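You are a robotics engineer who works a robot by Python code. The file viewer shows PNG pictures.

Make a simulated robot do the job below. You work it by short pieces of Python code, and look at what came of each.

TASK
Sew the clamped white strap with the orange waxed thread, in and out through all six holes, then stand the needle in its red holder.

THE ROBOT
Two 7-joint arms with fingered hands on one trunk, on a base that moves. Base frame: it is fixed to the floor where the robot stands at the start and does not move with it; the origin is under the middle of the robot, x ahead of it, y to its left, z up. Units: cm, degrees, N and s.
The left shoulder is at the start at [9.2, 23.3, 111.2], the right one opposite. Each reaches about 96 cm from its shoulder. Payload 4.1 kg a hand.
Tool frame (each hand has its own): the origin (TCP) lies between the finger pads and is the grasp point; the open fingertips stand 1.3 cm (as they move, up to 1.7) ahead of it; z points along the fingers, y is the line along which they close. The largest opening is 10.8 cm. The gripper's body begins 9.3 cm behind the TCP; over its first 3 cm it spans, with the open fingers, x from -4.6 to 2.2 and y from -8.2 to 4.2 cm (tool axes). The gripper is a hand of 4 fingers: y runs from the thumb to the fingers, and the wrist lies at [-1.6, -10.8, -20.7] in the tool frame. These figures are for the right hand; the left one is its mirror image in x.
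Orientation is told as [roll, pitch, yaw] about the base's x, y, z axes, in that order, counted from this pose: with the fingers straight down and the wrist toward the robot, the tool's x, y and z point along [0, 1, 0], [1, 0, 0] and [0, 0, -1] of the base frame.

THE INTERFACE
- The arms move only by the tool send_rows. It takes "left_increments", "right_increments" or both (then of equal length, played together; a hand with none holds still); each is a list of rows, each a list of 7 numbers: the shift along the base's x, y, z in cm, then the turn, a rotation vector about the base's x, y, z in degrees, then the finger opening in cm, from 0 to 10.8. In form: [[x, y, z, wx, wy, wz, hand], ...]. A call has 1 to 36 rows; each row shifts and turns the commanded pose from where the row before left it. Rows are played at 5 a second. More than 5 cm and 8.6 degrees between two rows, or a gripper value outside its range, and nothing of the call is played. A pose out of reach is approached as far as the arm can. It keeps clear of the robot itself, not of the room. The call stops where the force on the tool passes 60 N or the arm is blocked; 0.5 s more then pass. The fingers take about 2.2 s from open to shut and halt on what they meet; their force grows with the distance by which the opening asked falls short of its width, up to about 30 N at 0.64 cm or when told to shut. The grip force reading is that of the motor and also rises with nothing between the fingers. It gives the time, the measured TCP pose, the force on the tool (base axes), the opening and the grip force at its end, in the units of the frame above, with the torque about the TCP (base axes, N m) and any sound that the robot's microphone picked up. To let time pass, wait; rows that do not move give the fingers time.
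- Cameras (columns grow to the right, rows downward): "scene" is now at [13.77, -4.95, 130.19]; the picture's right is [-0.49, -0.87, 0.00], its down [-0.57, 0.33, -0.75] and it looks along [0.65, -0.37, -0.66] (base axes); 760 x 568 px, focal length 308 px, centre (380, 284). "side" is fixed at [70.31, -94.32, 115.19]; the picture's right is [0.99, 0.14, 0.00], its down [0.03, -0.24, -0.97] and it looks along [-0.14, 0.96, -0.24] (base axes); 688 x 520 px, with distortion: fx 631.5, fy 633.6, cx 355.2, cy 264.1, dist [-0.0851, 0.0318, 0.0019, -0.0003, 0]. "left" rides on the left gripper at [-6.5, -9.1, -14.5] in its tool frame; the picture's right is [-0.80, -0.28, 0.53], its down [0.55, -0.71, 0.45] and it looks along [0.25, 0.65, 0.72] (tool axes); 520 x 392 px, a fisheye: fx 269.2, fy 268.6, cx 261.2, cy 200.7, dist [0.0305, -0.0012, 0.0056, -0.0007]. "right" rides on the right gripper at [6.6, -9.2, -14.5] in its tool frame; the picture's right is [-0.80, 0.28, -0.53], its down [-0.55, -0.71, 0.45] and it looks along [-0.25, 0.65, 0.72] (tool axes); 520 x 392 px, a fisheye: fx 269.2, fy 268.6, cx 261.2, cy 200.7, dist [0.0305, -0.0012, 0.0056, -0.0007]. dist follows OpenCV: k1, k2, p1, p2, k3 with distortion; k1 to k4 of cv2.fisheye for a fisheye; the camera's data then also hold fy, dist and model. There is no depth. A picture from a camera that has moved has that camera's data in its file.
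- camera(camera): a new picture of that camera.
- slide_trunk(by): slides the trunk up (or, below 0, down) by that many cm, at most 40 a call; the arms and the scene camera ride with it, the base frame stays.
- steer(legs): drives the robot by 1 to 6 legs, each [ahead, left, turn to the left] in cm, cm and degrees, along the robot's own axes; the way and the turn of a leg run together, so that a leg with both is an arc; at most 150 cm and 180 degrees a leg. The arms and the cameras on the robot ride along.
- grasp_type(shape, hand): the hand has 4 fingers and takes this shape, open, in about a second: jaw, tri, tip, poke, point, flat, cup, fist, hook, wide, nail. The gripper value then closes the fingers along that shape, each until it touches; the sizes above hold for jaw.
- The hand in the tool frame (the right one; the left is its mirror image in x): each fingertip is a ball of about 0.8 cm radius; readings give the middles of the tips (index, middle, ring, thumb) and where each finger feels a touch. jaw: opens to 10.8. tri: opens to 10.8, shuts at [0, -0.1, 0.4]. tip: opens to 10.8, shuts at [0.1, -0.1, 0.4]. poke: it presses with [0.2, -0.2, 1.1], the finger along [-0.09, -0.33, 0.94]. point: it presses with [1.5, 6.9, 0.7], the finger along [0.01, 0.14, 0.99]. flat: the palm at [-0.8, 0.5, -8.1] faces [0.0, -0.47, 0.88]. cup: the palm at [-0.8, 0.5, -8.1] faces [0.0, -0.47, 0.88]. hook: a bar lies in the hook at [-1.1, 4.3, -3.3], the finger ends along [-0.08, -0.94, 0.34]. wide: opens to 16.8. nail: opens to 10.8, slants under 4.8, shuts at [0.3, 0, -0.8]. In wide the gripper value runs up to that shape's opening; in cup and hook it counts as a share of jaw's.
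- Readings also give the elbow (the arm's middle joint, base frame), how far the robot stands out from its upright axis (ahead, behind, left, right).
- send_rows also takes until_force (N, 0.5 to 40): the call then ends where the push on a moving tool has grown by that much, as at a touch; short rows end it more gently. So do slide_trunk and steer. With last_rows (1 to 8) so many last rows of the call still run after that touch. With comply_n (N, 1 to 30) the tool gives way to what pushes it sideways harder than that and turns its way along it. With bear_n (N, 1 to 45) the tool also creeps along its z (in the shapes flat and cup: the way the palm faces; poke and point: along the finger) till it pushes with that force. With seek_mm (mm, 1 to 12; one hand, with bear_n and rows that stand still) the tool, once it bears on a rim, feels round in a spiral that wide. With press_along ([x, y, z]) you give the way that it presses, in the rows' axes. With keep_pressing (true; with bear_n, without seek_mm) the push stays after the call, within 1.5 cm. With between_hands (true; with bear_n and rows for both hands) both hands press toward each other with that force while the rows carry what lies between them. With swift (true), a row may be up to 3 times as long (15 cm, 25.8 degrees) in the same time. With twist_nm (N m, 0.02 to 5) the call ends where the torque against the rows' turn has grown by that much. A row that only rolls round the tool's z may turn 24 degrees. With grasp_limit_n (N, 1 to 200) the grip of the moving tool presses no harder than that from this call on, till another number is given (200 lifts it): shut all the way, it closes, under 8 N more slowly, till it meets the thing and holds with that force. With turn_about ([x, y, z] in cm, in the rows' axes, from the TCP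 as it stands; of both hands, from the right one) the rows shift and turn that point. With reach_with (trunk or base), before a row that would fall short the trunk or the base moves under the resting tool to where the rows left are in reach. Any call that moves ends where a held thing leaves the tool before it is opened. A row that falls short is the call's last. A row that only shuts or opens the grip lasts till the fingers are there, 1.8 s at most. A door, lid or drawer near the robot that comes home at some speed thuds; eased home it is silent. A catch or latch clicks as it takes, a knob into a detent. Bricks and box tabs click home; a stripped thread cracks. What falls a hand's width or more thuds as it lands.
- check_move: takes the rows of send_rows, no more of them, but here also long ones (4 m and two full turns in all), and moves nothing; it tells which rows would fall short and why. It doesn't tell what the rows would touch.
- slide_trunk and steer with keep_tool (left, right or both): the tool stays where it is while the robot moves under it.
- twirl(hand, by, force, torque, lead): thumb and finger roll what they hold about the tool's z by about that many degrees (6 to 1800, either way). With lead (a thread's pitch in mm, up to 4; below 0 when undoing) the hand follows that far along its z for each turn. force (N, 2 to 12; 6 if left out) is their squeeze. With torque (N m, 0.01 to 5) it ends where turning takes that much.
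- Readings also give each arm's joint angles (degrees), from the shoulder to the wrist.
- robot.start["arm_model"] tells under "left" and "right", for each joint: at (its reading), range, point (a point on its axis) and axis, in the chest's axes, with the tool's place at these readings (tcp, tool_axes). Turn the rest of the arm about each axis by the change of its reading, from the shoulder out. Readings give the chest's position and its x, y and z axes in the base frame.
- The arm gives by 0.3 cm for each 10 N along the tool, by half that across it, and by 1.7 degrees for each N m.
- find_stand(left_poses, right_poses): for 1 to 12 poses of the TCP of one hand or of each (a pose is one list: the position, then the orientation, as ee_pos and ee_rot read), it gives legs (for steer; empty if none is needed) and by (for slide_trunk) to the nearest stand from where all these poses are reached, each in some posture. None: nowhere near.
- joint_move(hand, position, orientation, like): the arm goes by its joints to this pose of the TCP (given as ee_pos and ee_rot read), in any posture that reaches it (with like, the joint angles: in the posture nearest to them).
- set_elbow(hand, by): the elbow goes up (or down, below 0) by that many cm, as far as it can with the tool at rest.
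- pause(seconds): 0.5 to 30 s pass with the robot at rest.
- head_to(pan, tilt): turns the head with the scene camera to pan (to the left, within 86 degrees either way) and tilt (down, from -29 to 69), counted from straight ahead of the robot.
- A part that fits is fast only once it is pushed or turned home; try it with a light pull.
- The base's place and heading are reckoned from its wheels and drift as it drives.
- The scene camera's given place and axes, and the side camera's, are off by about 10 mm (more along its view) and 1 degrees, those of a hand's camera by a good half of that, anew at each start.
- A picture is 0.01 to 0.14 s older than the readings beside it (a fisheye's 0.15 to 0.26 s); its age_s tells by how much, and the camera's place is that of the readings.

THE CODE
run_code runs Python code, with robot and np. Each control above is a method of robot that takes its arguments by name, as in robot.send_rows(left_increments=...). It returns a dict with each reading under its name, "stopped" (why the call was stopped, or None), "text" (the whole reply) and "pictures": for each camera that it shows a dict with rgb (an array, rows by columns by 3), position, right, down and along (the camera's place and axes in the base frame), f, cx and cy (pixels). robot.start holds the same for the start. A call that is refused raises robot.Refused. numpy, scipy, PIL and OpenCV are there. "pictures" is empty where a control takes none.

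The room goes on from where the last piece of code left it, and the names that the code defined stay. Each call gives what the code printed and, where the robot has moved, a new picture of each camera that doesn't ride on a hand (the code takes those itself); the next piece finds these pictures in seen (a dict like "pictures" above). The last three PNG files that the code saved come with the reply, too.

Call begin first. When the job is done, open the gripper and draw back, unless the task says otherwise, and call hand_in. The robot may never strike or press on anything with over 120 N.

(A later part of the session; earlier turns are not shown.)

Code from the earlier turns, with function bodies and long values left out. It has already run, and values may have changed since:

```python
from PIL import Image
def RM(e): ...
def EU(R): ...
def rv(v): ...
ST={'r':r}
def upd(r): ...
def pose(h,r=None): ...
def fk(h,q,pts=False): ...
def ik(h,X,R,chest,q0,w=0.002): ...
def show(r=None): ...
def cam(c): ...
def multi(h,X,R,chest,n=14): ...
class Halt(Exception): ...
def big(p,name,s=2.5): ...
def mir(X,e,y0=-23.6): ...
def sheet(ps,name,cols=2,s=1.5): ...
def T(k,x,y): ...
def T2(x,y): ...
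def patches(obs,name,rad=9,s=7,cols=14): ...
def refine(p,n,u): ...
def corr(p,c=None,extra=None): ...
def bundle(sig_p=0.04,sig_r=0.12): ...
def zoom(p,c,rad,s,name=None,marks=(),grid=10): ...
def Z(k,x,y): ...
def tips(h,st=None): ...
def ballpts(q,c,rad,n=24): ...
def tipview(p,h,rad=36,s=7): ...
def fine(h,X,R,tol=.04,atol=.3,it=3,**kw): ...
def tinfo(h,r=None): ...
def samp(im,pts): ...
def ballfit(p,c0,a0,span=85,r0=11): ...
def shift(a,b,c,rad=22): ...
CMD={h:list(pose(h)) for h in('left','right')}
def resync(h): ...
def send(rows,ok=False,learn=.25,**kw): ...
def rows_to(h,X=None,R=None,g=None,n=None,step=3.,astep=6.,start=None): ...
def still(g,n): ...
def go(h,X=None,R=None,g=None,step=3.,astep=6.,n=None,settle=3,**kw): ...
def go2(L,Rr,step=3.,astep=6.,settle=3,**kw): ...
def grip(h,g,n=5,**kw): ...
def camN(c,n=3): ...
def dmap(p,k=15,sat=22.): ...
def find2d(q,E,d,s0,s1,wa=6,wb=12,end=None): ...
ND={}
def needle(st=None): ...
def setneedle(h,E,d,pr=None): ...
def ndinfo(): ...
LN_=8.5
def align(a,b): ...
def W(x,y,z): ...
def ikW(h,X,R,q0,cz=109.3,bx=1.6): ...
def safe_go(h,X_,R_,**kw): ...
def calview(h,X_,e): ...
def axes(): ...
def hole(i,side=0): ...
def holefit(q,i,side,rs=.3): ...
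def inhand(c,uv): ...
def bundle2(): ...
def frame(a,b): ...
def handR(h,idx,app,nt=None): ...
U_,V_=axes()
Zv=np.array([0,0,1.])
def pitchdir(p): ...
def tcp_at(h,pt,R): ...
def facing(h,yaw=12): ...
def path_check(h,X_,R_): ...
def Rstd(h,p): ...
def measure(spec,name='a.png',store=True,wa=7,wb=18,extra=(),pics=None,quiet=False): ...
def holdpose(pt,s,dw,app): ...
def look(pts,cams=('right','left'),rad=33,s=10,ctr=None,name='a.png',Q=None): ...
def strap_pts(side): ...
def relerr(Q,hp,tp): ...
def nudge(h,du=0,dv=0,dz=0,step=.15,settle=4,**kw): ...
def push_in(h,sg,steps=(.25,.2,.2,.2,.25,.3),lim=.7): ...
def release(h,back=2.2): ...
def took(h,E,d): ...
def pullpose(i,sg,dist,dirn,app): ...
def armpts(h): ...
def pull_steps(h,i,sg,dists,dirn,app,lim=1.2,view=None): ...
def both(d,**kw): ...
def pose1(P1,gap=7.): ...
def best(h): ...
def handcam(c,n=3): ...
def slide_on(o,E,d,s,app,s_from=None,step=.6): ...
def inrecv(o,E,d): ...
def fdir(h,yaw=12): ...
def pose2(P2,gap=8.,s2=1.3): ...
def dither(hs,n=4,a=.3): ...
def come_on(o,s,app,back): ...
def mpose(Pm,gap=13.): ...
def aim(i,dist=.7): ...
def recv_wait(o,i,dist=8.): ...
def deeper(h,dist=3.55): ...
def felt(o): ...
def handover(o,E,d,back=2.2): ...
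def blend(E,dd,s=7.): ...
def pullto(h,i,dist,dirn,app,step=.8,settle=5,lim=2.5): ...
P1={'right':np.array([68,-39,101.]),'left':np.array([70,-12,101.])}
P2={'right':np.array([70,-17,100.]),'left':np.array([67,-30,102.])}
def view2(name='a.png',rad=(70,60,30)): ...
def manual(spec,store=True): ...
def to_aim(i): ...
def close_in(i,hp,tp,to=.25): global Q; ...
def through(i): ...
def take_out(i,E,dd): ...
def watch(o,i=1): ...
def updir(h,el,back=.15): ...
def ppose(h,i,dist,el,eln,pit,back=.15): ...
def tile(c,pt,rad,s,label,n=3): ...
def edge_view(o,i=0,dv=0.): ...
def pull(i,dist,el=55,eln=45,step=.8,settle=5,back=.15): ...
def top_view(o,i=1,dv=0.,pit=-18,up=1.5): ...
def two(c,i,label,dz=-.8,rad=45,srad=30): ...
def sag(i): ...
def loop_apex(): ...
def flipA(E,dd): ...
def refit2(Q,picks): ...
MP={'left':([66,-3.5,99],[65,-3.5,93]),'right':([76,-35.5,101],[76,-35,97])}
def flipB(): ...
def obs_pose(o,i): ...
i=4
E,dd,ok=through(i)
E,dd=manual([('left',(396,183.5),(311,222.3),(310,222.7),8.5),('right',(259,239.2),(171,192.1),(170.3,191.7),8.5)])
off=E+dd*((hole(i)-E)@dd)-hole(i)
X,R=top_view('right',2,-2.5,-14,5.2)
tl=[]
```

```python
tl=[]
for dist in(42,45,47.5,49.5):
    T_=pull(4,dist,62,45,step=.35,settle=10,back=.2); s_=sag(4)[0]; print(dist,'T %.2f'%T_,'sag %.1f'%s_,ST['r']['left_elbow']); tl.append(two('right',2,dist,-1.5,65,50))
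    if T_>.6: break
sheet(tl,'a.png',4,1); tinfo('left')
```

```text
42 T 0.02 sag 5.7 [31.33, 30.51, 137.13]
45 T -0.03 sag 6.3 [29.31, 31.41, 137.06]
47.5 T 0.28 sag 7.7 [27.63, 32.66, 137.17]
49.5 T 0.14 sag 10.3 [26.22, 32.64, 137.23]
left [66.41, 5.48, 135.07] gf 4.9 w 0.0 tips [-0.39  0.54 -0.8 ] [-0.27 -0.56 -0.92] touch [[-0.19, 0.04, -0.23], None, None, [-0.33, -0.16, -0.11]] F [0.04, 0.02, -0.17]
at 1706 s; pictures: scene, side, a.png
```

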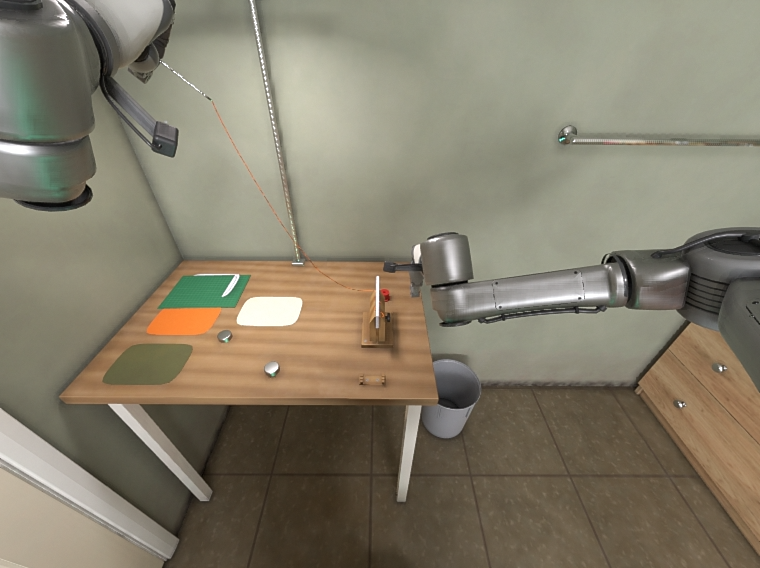

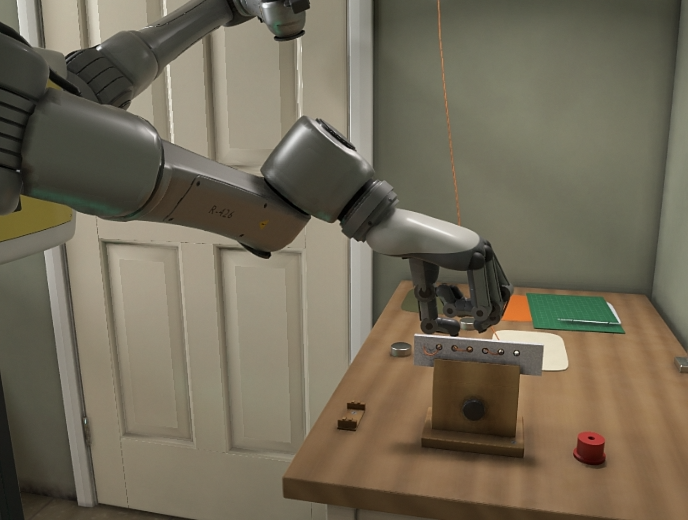

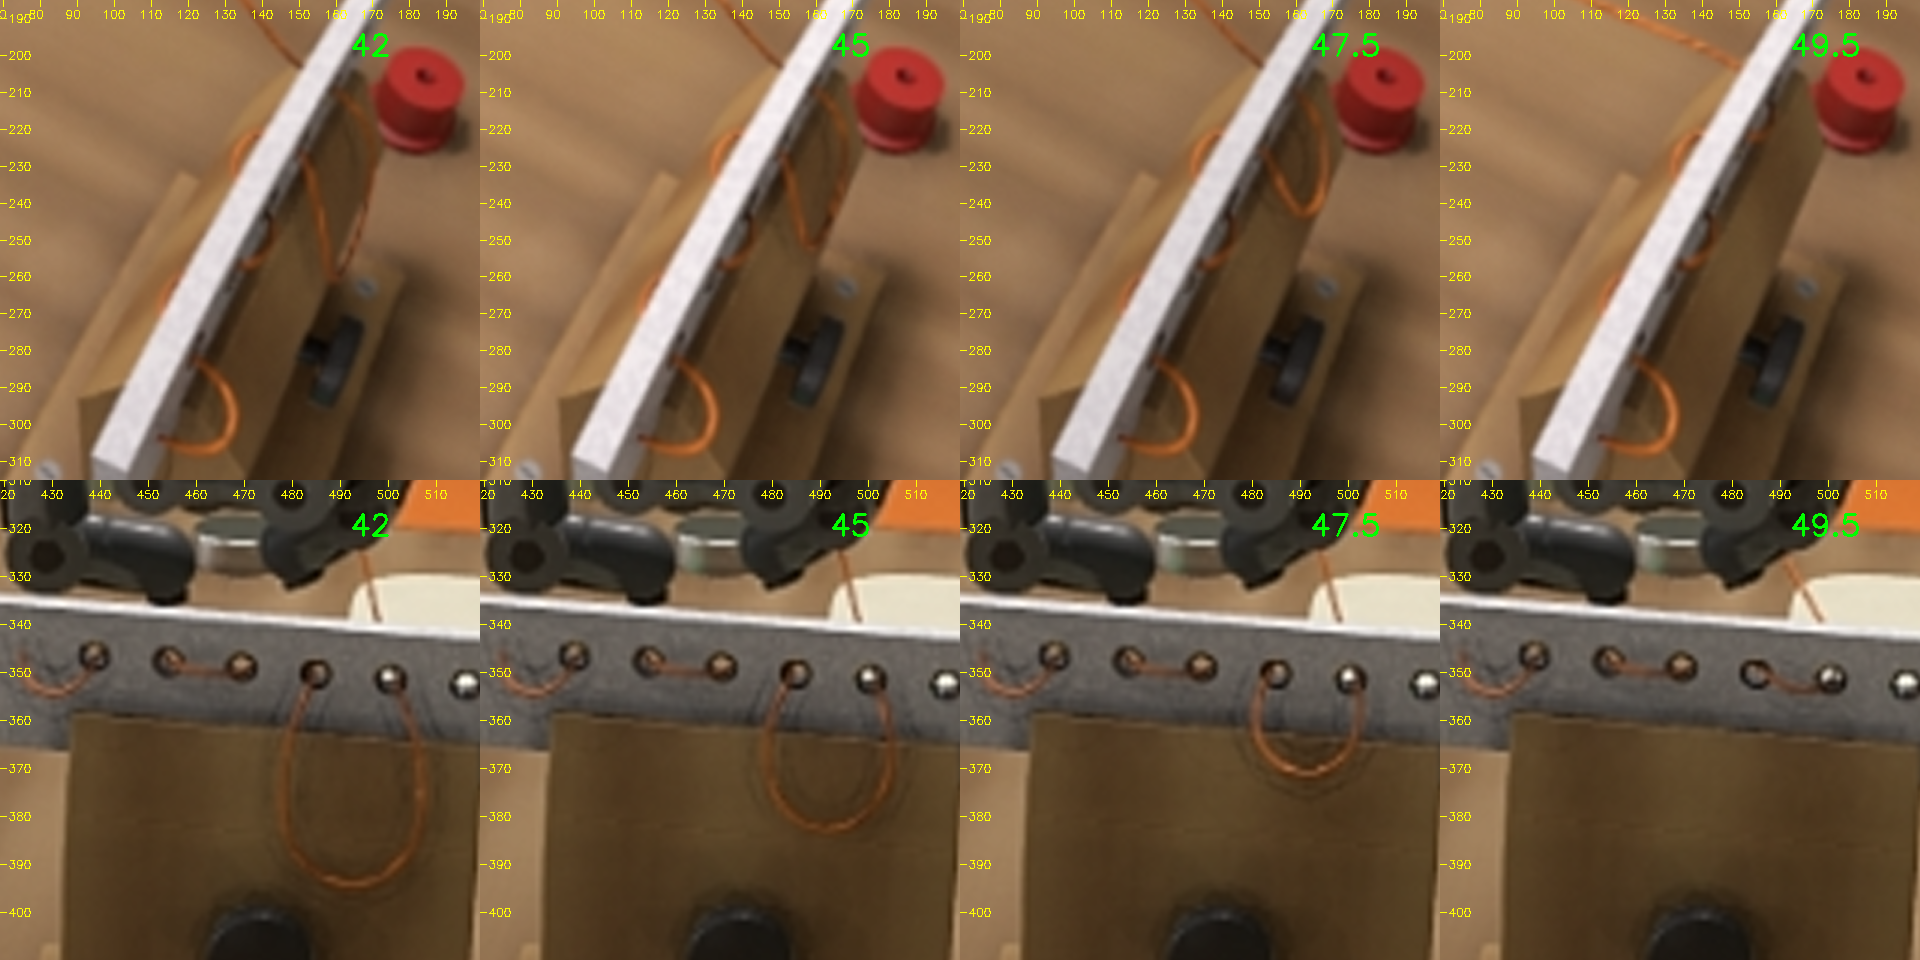

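```python
pull(4,42,60,45,step=1.,settle=0,back=.2)
X,R=holdpose([74,-1,104],7,V_,pitchdir(-50)); path_check('left',X,R); go('left',X,R,step=1.2,astep=3,settle=3)
P1['left']=np.array([73,-11.5,101.]); d=pose1(P1['left']); go('left',*d['left'],step=1.2,astep=3,settle=3); Image.fromarray(two('right',2,'p1',-1.5,65,56)).save('b.png')
go('right',CMD['right'][0]+[0,0,8],None,step=2,settle=0); path_check('right',*d['right']); go('right',*d['right'],step=1.5,astep=4,settle=5); dither(['left','right'],2); tinfo('left'); show()
E0,d0=needle(); E,dd=measure([('left',5.8,0,'eye'),('right',5.8,0,'eye')],store=False); print('pred',E0,d0,'meas',E,dd); inrecv('left',E,dd)
```

```text
left every row is in reach
right every row is in reach
dither left [0.119 0.061 0.025]
dither right [0.022 0.029 0.048]
left [73.32, -11.25, 100.99] gf 5.8 w 0.0 tips [-0.39  0.54 -0.8 ] [-0.27 -0.56 -0.92] touch [[-0.16, 0.01, -0.19], None, None, [-0.29, -0.06, -0.1]] F [-0.17, -0.09, 0.13]
t 1723.2 stopped None
  left [73.32, -11.25, 100.99] [-14.0, -54.3, 5.3] F [0.3, -0.1, 0.3] w 0.0 gf 5.8 nail q [86.2, 55.1, -113.3, 116.9, -20.6, -83.2, 137.1] elb [44.87, 22.6, 119.7]
  right [72.2, -21.49, 100.74] [4.7, 12.9, -10.6] F [-0.3, 0.0, -0.8] w 1.25 gf 0.1 nail q [94.4, 33.5, -78.9, 89.9, 74.8, -78.6, 86.5] elb [45.33, -51.93, 122.89]
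left score 0.50 [271.41  242.112] [350.504 207.414] [348.92  208.109]
right score 0.69 [143.031 186.109] [229.489 225.659] [231.057 226.376]
res [-0.001 -0.003  0.307  0.012  0.004  0.005 -0.043  0.082  1.182  0.127 -0.033 -1.112]
pred [ 72.514 -18.439 101.084] [ 0.08   0.997 -0.004] meas [ 72.516 -18.315 101.005] [0.078 0.997 0.009]
needle in left frame: s=6.84 [-0.28  -0.081 -0.15 ] want [-0.28 -0.06 -0.35] dir [ 0.988  0.106 -0.109]
at 1723 s; pictures: scene, side, b.png, a.png
```

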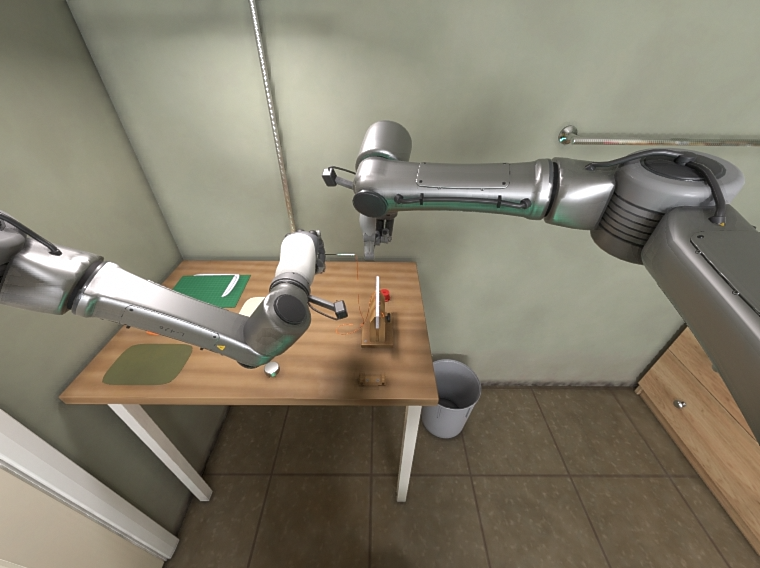

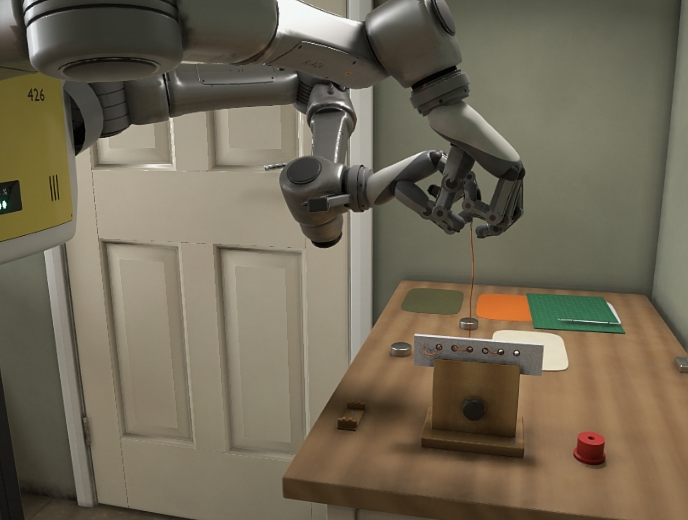

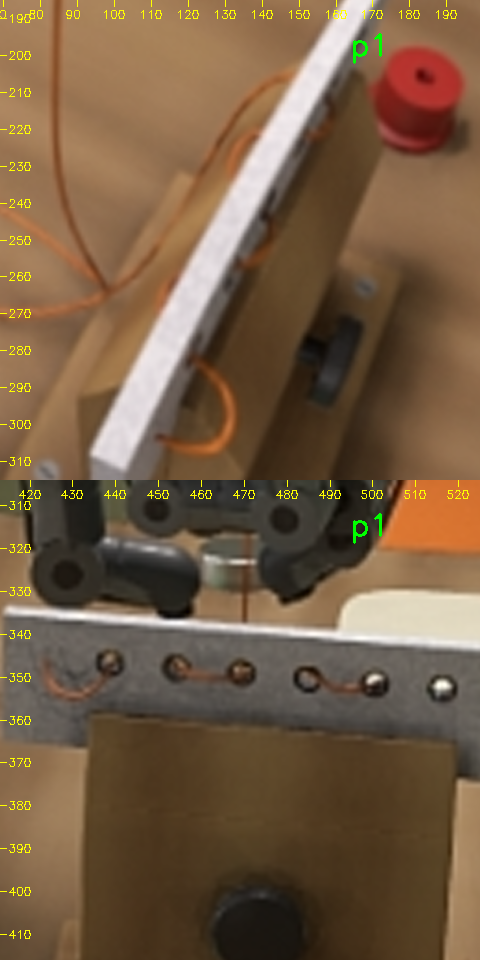

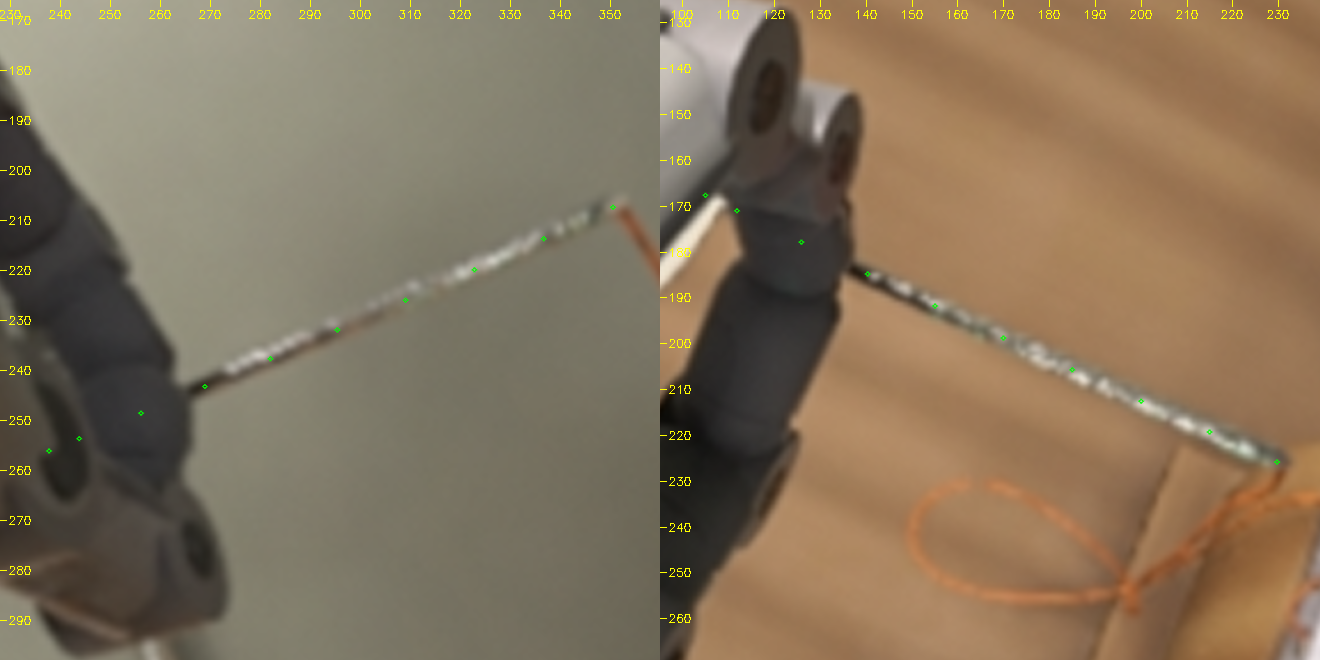

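```python
P2['right']=np.array([73,-16.5,100.])
Q=flipA(E-.12*dd,dd)
```

```text
needle in left s=6.99 pinch [-0.256 -0.079 -0.153] dir [ 0.988  0.106 -0.109] slopes y 6.1 z -6.3
needle in right frame: s=4.12 [ 0.28  -0.041 -0.398] want [ 0.28 -0.06 -0.35] dir [ 0.991 -0.097  0.094]
right [72.73, -14.63, 100.69] gf 5.0 w 0.0 tips [ 0.38  0.55 -0.66] [ 0.31 -0.61 -0.79] touch [[0.26, 0.13, -0.2], None, None, [0.1, 0.04, -0.21]] F [0.28, -0.33, 0.76]
needle in right s=4.10 pinch [ 0.265 -0.04  -0.17 ] dir [ 0.991 -0.097  0.094] slopes y -5.6 z 5.4
right [72.71, -14.63, 100.65] gf 7.7 w 0.0 tips [ 0.26  0.46 -0.82] [ 0.24 -0.56 -0.83] touch [[0.17, 0.08, -0.3], None, None, [0.23, -0.01, -0.26]] F [-0.1, 0.4, 0.8]
right [72.83, -14.45, 100.47] gf 7.8 w 0.0 tips [ 0.26  0.46 -0.82] [ 0.24 -0.56 -0.83] touch [[0.23, 0.05, -0.34], None, None, [0.13, 0.02, -0.28]] F [-0.11, -0.03, -0.03]
right score 0.71 [251.804 235.179] [208.463 213.404] [208.442 213.393]
left score 0.37 [380.922 216.36 ] [343.483 235.817] None
left score 0.44 [411.226 198.405] [442.797 179.99 ] None
res [-0.695  0.045 -0.867  0.035  0.009 -0.003 -0.508  0.147 -0.     0.805 -0.178 -0.373  0.165]
needle in right s=4.01 pinch [ 0.235  0.06  -0.068] dir [ 0.988 -0.     0.156] slopes y -0.0 z 9.0
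right every row is in reach
left every row is in reach
dither left [ 0.047 -0.046  0.033]
dither right [ 0.043 -0.037 -0.085]
right [72.98, -16.35, 99.44] gf 5.1 w 0.0 tips [ 0.26  0.46 -0.82] [ 0.23 -0.5  -0.94] touch [[0.19, 0.09, -0.32], None, None, [0.2, -0.02, -0.39]] F [0.06, -0.23, -0.12]
at 1746 s; pictures: scene, side, b.png, a.png
```

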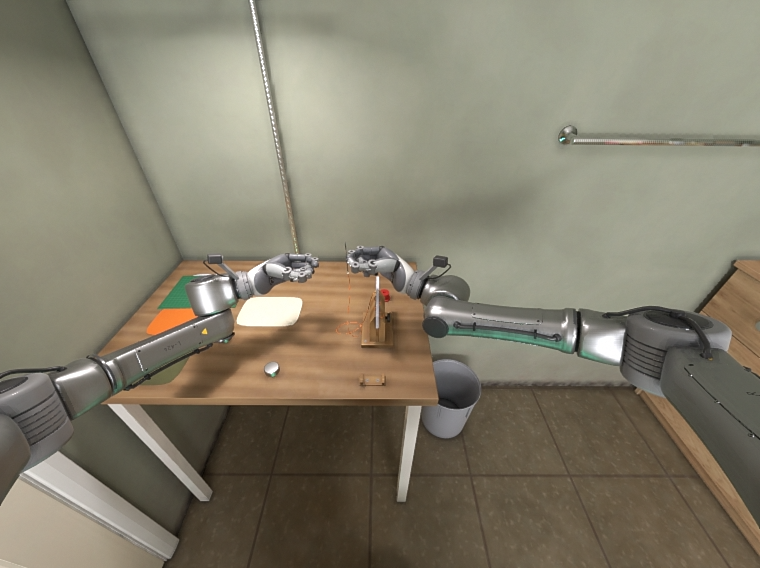

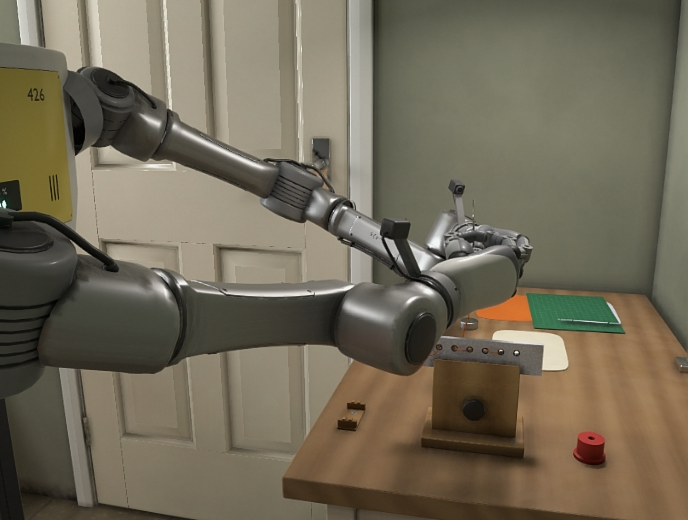

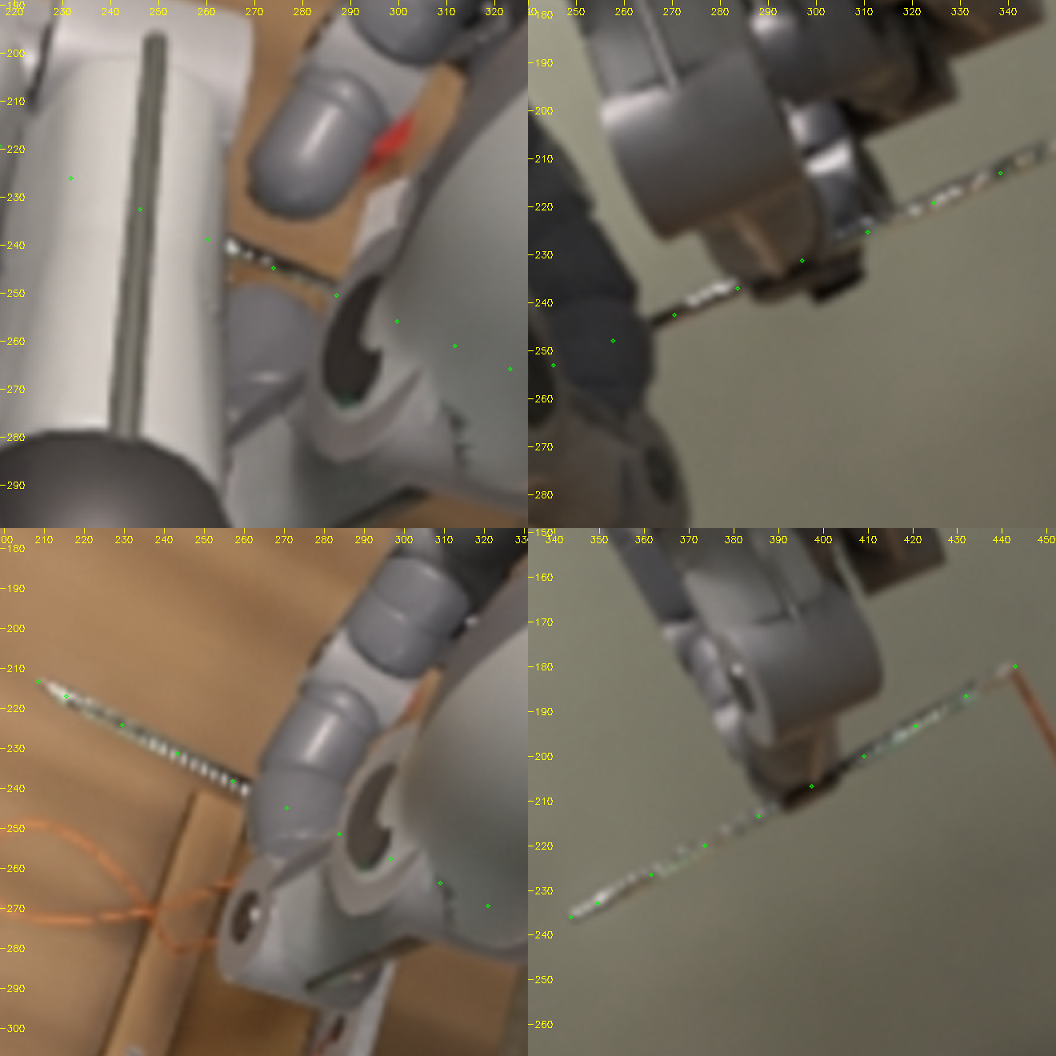

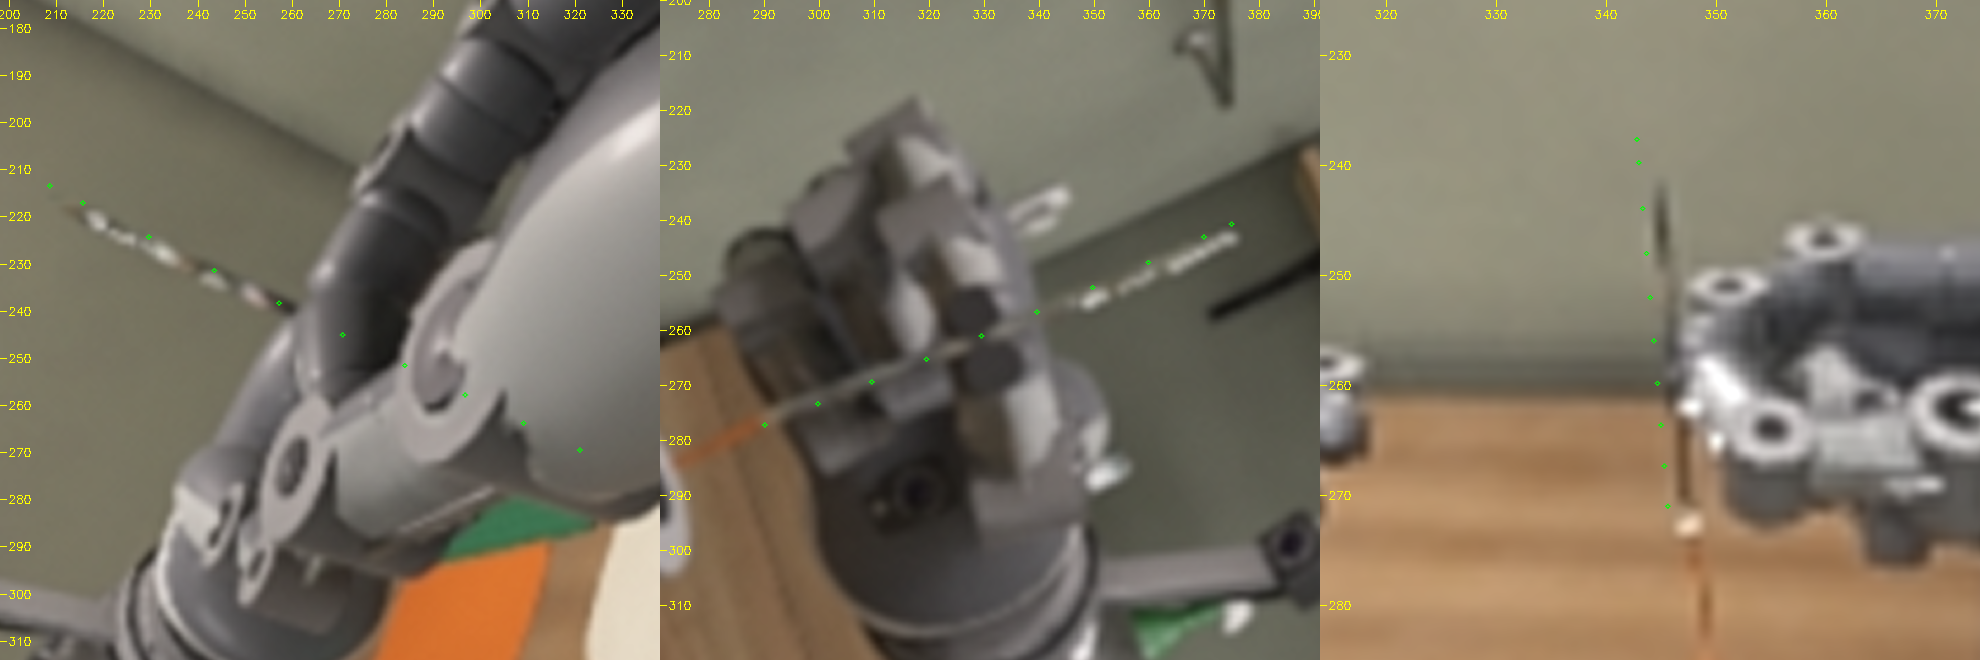

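```python
refit2(Q,{'right':((211,217.5),(260,240)),'left':((376,243),(290.5,275.8)),'scene':((345,242),(347.5,272.5))})
ND['E']=ND['E']+[0,0,-.06]
MP['left']=([67,-3.5,99],[66,-3.5,93])
E,dd=flipB(); show()
```

```text
res [-0.376  0.082  0.242 -0.143 -0.039  0.094 -0.192  0.234 -0.144  0.122  0.312] off [-0.008  0.281  1.562]
needle in right s=4.02 pinch [ 0.246  0.031 -0.119] dir [ 0.986 -0.042  0.16 ] slopes y -2.4 z 9.2
dither left [ 0.05  -0.032  0.058]
dither right [ 0.063 -0.109  0.038]
needle in left frame: s=1.30 [-0.28  -0.021 -0.345] want [-0.28 -0.06 -0.35] dir [-0.99  -0.097  0.1  ]
right [73.08, -16.6, 99.55] gf 4.6 w 0.0 tips [ 0.26  0.46 -0.82] [ 0.23 -0.5  -0.94] touch [[0.21, 0.07, -0.33], None, None, [0.25, -0.04, -0.39]] F [0.13, 0.25, -0.12]
left [72.99, -17.0, 96.74] gf 5.3 w 0.0 tips [-0.29  0.57 -0.81] [-0.26 -0.6  -0.91] touch [[-0.2, 0.1, -0.32], None, None, [-0.1, 0.05, -0.27]] F [0.05, 0.47, 0.19]
needle in left s=1.29 pinch [-0.261 -0.018 -0.117] dir [-0.99  -0.098  0.1  ] slopes y 5.6 z -5.8
left [72.98, -17.06, 96.75] gf 8.1 w 0.0 tips [-0.34  0.38 -0.78] [-0.26 -0.6  -0.91] touch None F [0.1, -0.5, -0.9]
left every row is in reach
right every row is in reach
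dither left [ 0.008  0.103 -0.038]
dither right [-0.071  0.081 -0.163]
left [66.15, -3.06, 92.8] gf 8.4 w 0.0 tips [-0.34  0.38 -0.78] [-0.26 -0.6  -0.91] touch None F [0.21, -0.04, 0.0]
left score 0.69 [276.332 239.675] [354.771 204.564] [352.646 205.516]
right score 0.68 [106.158 161.385] [192.782 198.256] [194.898 199.157]
res [ 0.192 -0.049  0.717 -0.027  0.021 -0.022 -0.23   0.075  1.657  0.421 -0.151 -1.404]
needle in left s=1.17 pinch [-0.229  0.009 -0.069] dir [-0.98  -0.055  0.192] slopes y 3.2 z -11.1
t 1772.9 stopped None
  left [66.15, -3.06, 92.8] [-8.5, -27.2, 1.1] F [-0.6, 0.2, -0.1] w 0.0 gf 8.4 nail q [82.0, 69.4, -113.0, 129.3, -5.5, -66.8, 128.4] elb [39.55, 30.29, 121.32]
  right [64.76, -16.6, 92.46] [4.2, 18.6, -10.2] F [-0.9, -0.2, -0.7] w 1.29 gf 0.0 nail q [85.0, 28.0, -77.0, 98.1, 68.8, -83.1, 96.3] elb [46.38, -50.21, 116.25]
at 1773 s; pictures: scene, side, b.png, a.png
```

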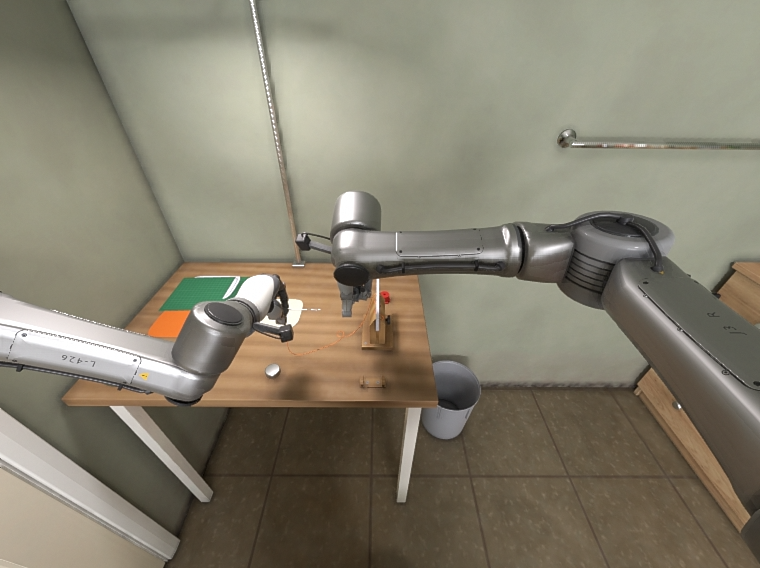

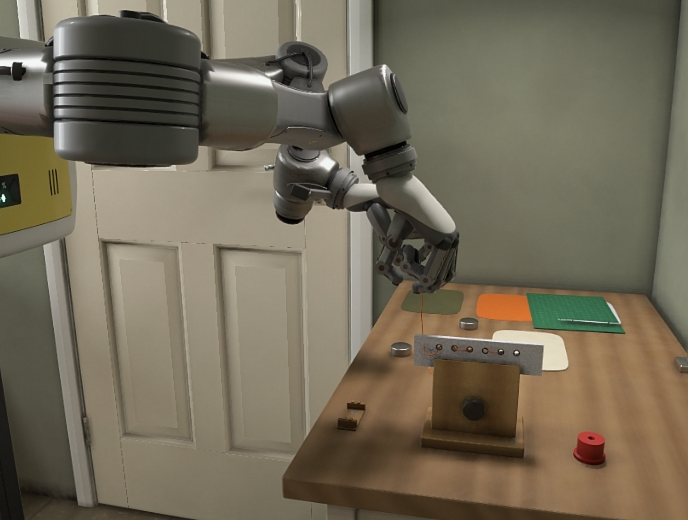

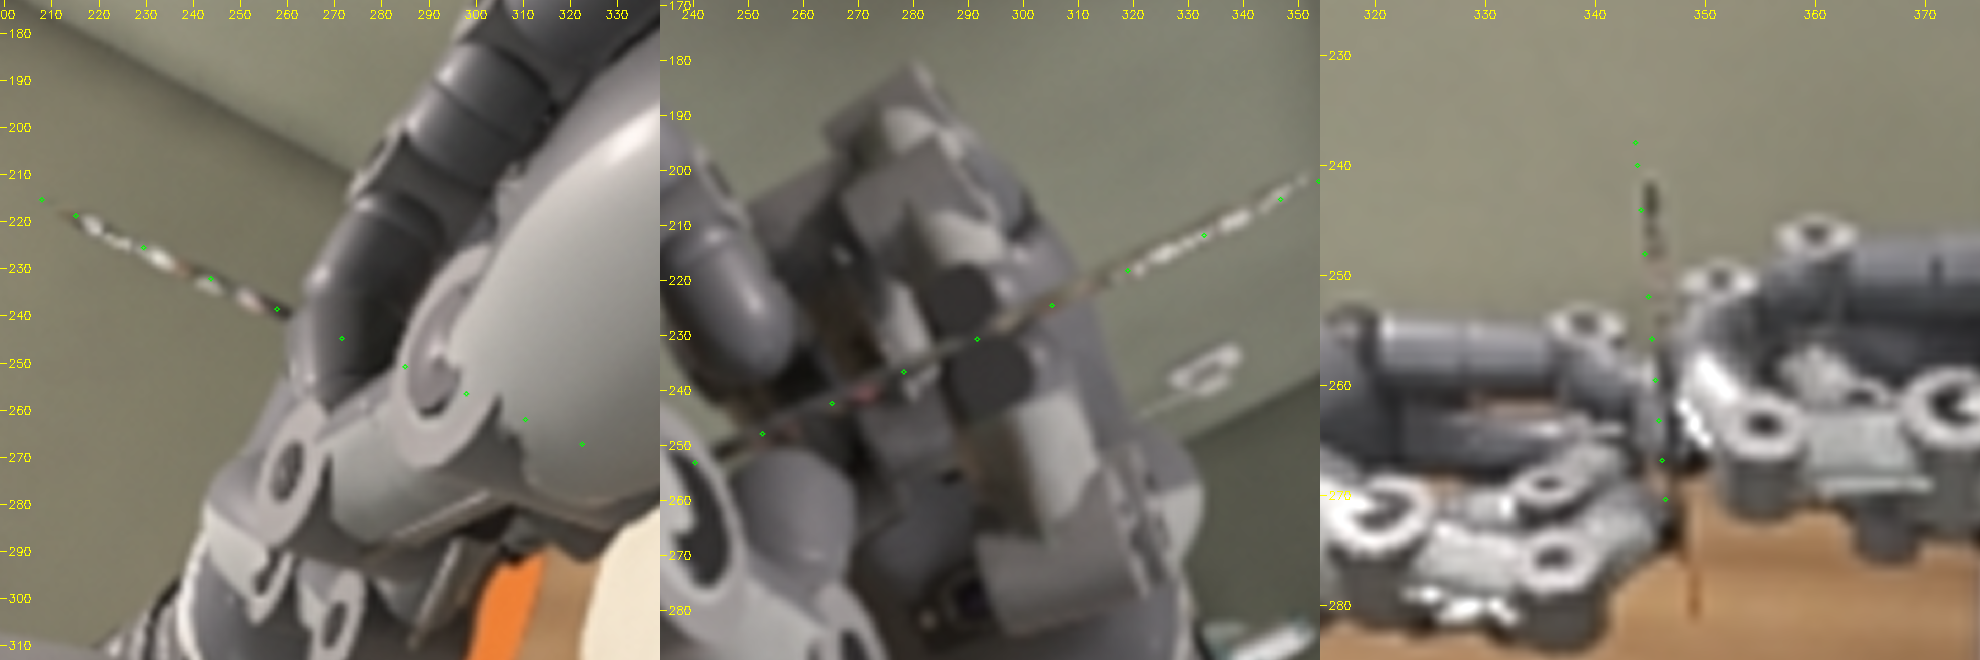

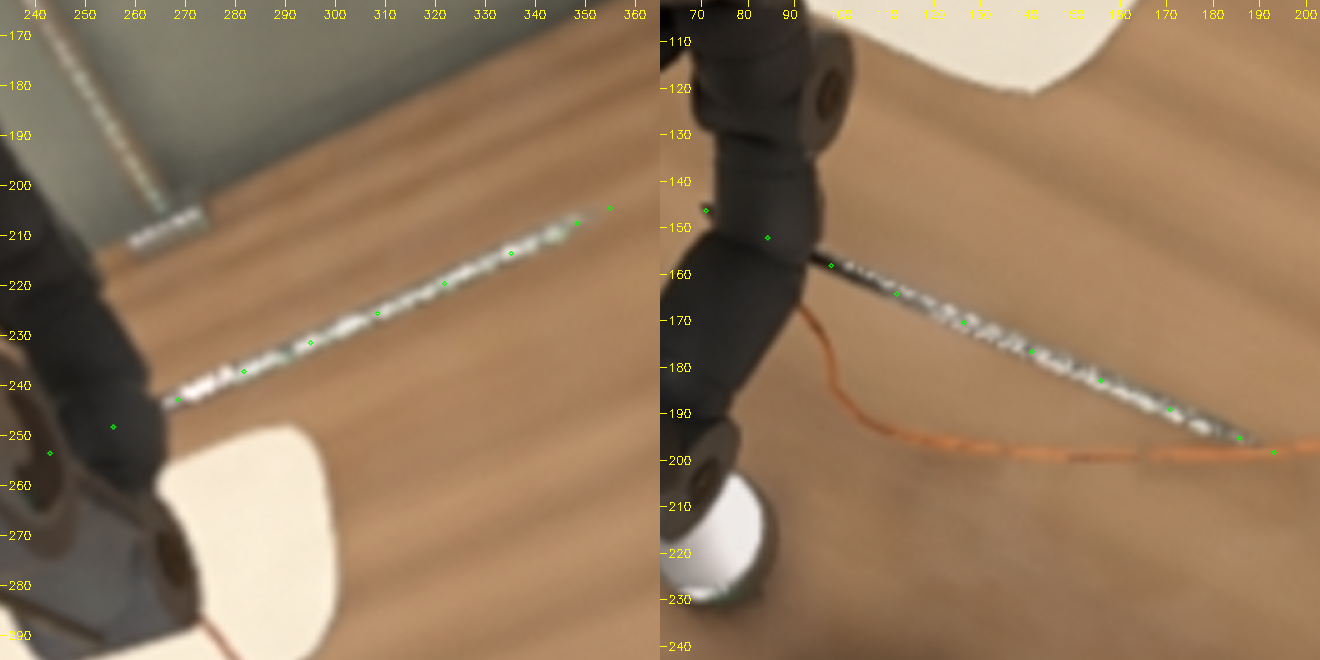

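```python
i=5; Q=to_aim(i)
```

```text
right every row is in reach
left every row is in reach
left [79.06, -15.2, 87.4] gf 7.8 w 0.0 tips [-0.45  0.47 -0.8 ] [-0.26 -0.6  -0.91] touch None F [0.27, -0.1, -0.03]
{'right': [[234.5, 232.5], [226.4, 228.5]], 'left': [[364.1, 200.8], [354.9, 204.5]]}
at 1788 s; pictures: scene, side, a.png
```

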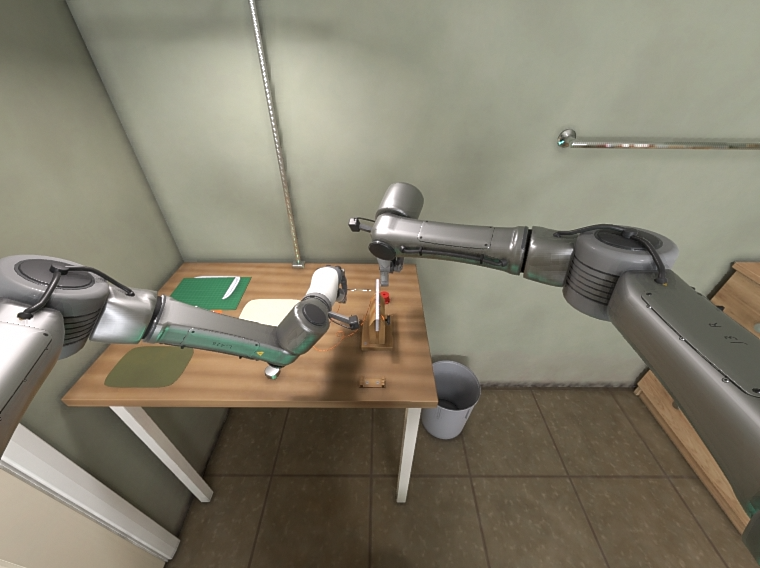

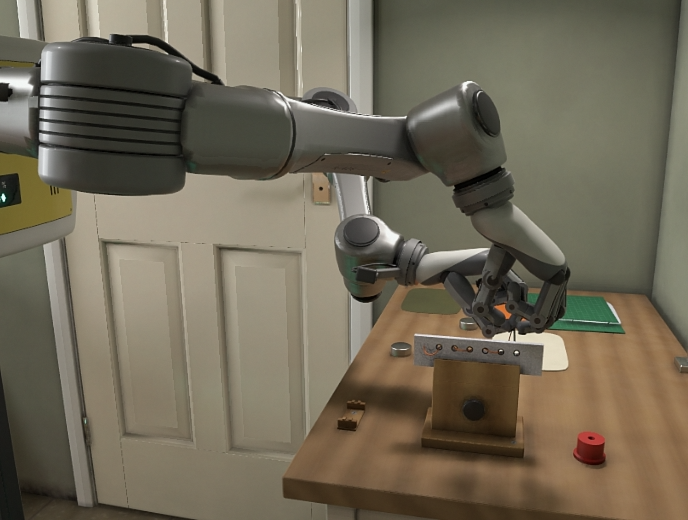

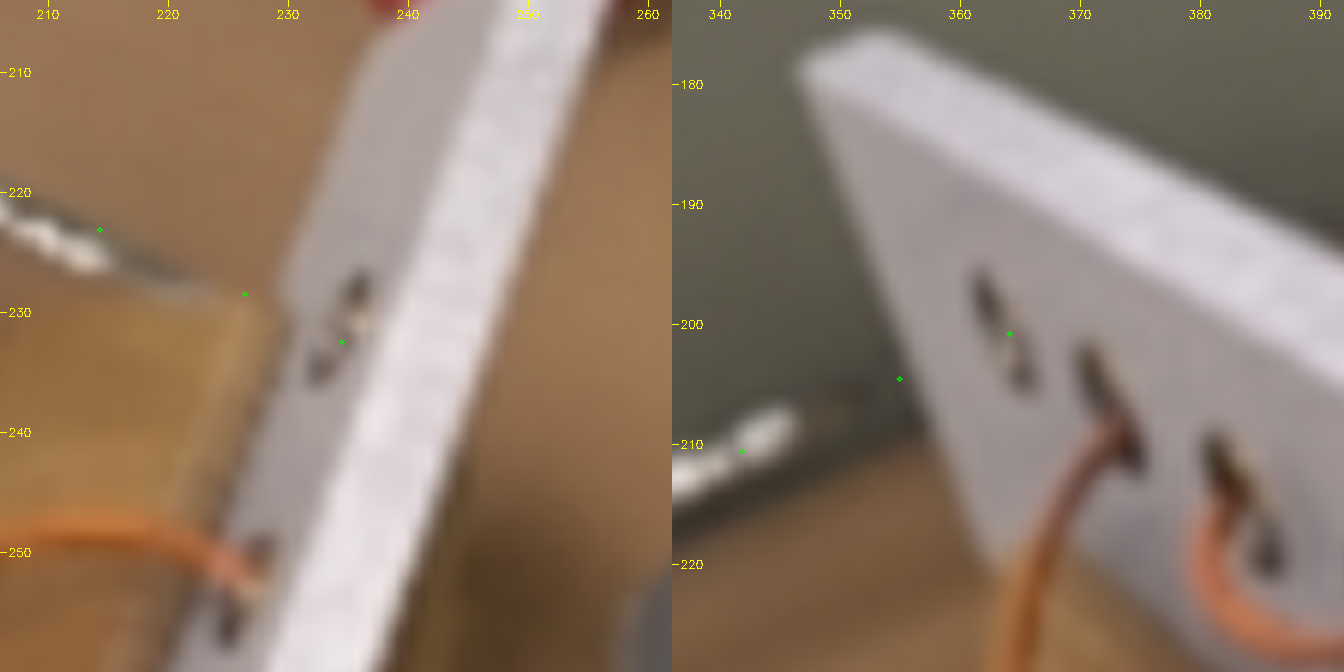

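```python
e=close_in(i,{'right':(234.4,231.6),'left':(363.6,200.7)},{'right':(224.6,229.4),'left':(353.0,204.8)},to=.3)
print(e)
```

```text
hole [ 78.289 -23.349  87.405] [0.005 0.005] tip [ 78.163 -22.525  87.533] [0.019 0.019] tip-hole UVZ [-0.194  0.81   0.128]
[-0.194  0.81   0.128]
at 1790 s; pictures: scene, side, a.png
```

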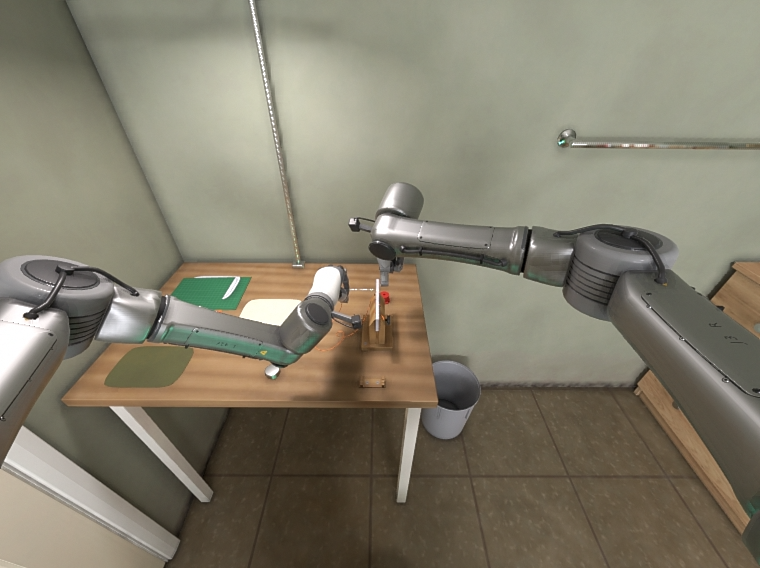

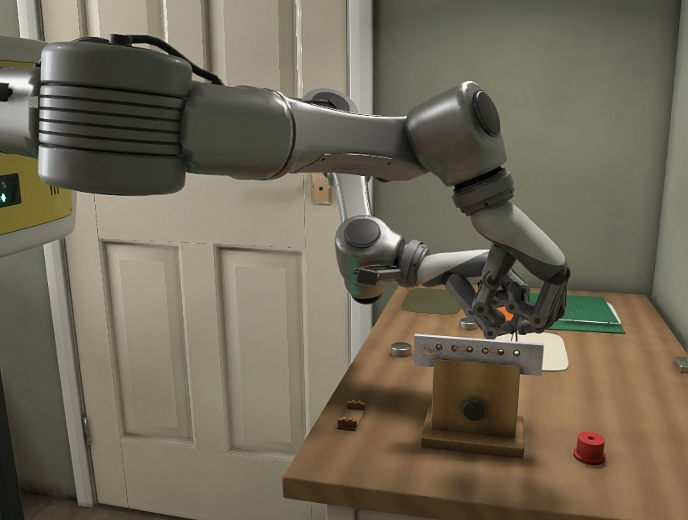

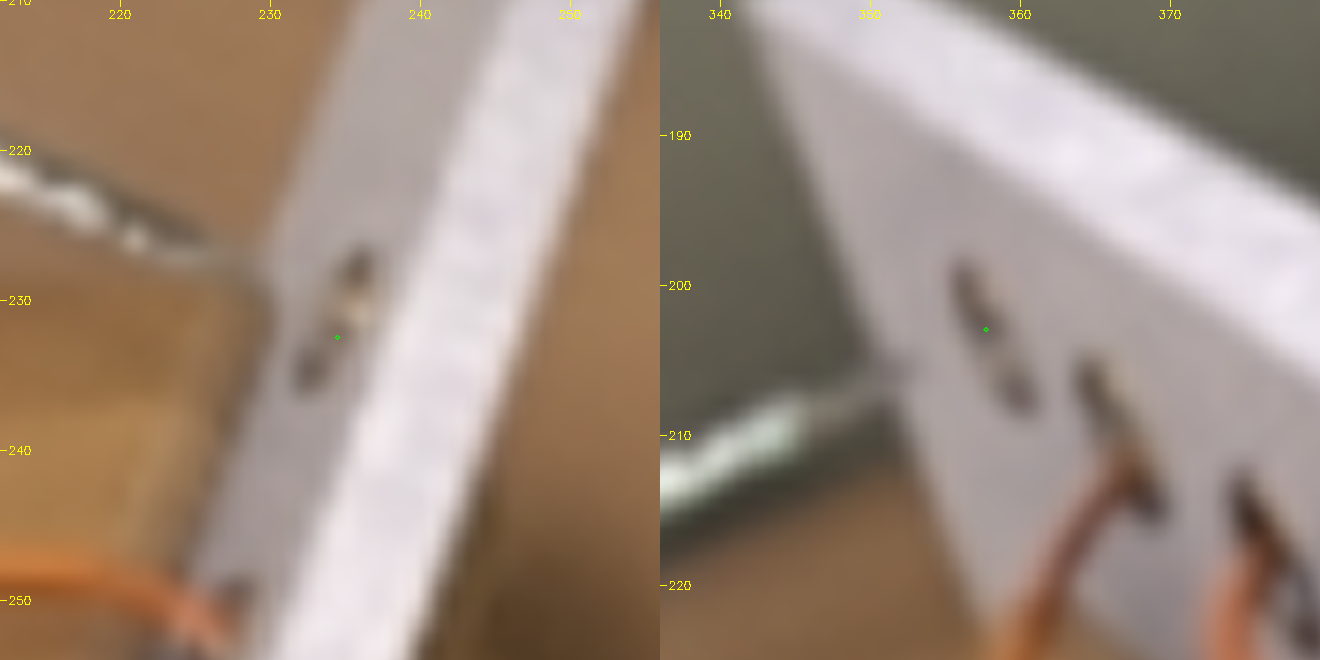

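```python
e=relerr(Q,{'right':(234.3,231.5),'left':(358.2,203.6)},{'right':(230.2,228.8),'left':(353.0,205.3)})
E,dd=needle(); print(dd@U_,dd@V_,dd[2])
```

```text
hole [ 78.321 -23.383  87.311] [0.026 0.026] tip [ 78.41  -23.017  87.336] [0.029 0.029] tip-hole UVZ [0.057 0.372 0.026]
-0.0005260408851706398 -0.9999998033715372 0.0003413764450518418
at 1790 s; pictures: none, as the robot has not moved
```

```python
nudge('left',-0.04,0,-0.02,settle=3)
E,dd,ok=through(i); print(ok)
```

```text
in 0.25 F UVZ [ 0.009  0.131 -0.09 ]
in 0.45 F UVZ [-0.056 -0.055 -0.11 ]
in 0.65 F UVZ [-0.217  0.193 -0.02 ]
in 0.85 F UVZ [-0.485  0.04  -0.04 ]
in 1.10 F UVZ [-0.272  0.128  0.12 ]
in 1.40 F UVZ [-0.407  0.187  0.13 ]
left [78.84, -20.49, 87.2] gf 8.3 w 0.0 tips [-0.45  0.47 -0.8 ] [-0.26 -0.6  -0.91] touch None F [0.12, -0.14, 0.05]
right score 0.71 [162.251 193.032] [207.332 214.353] [207.15  214.267]
left score 0.33 [311.877 228.359] [350.12  211.699] None
res [ 0.753 -0.079  0.762 -0.036  0.     0.009  0.978 -0.487  0.001 -1.104  0.573]
meas-pred [ 0.202  0.455 -0.357] angle 3.4
False
at 1813 s; pictures: scene, side, b.png
```

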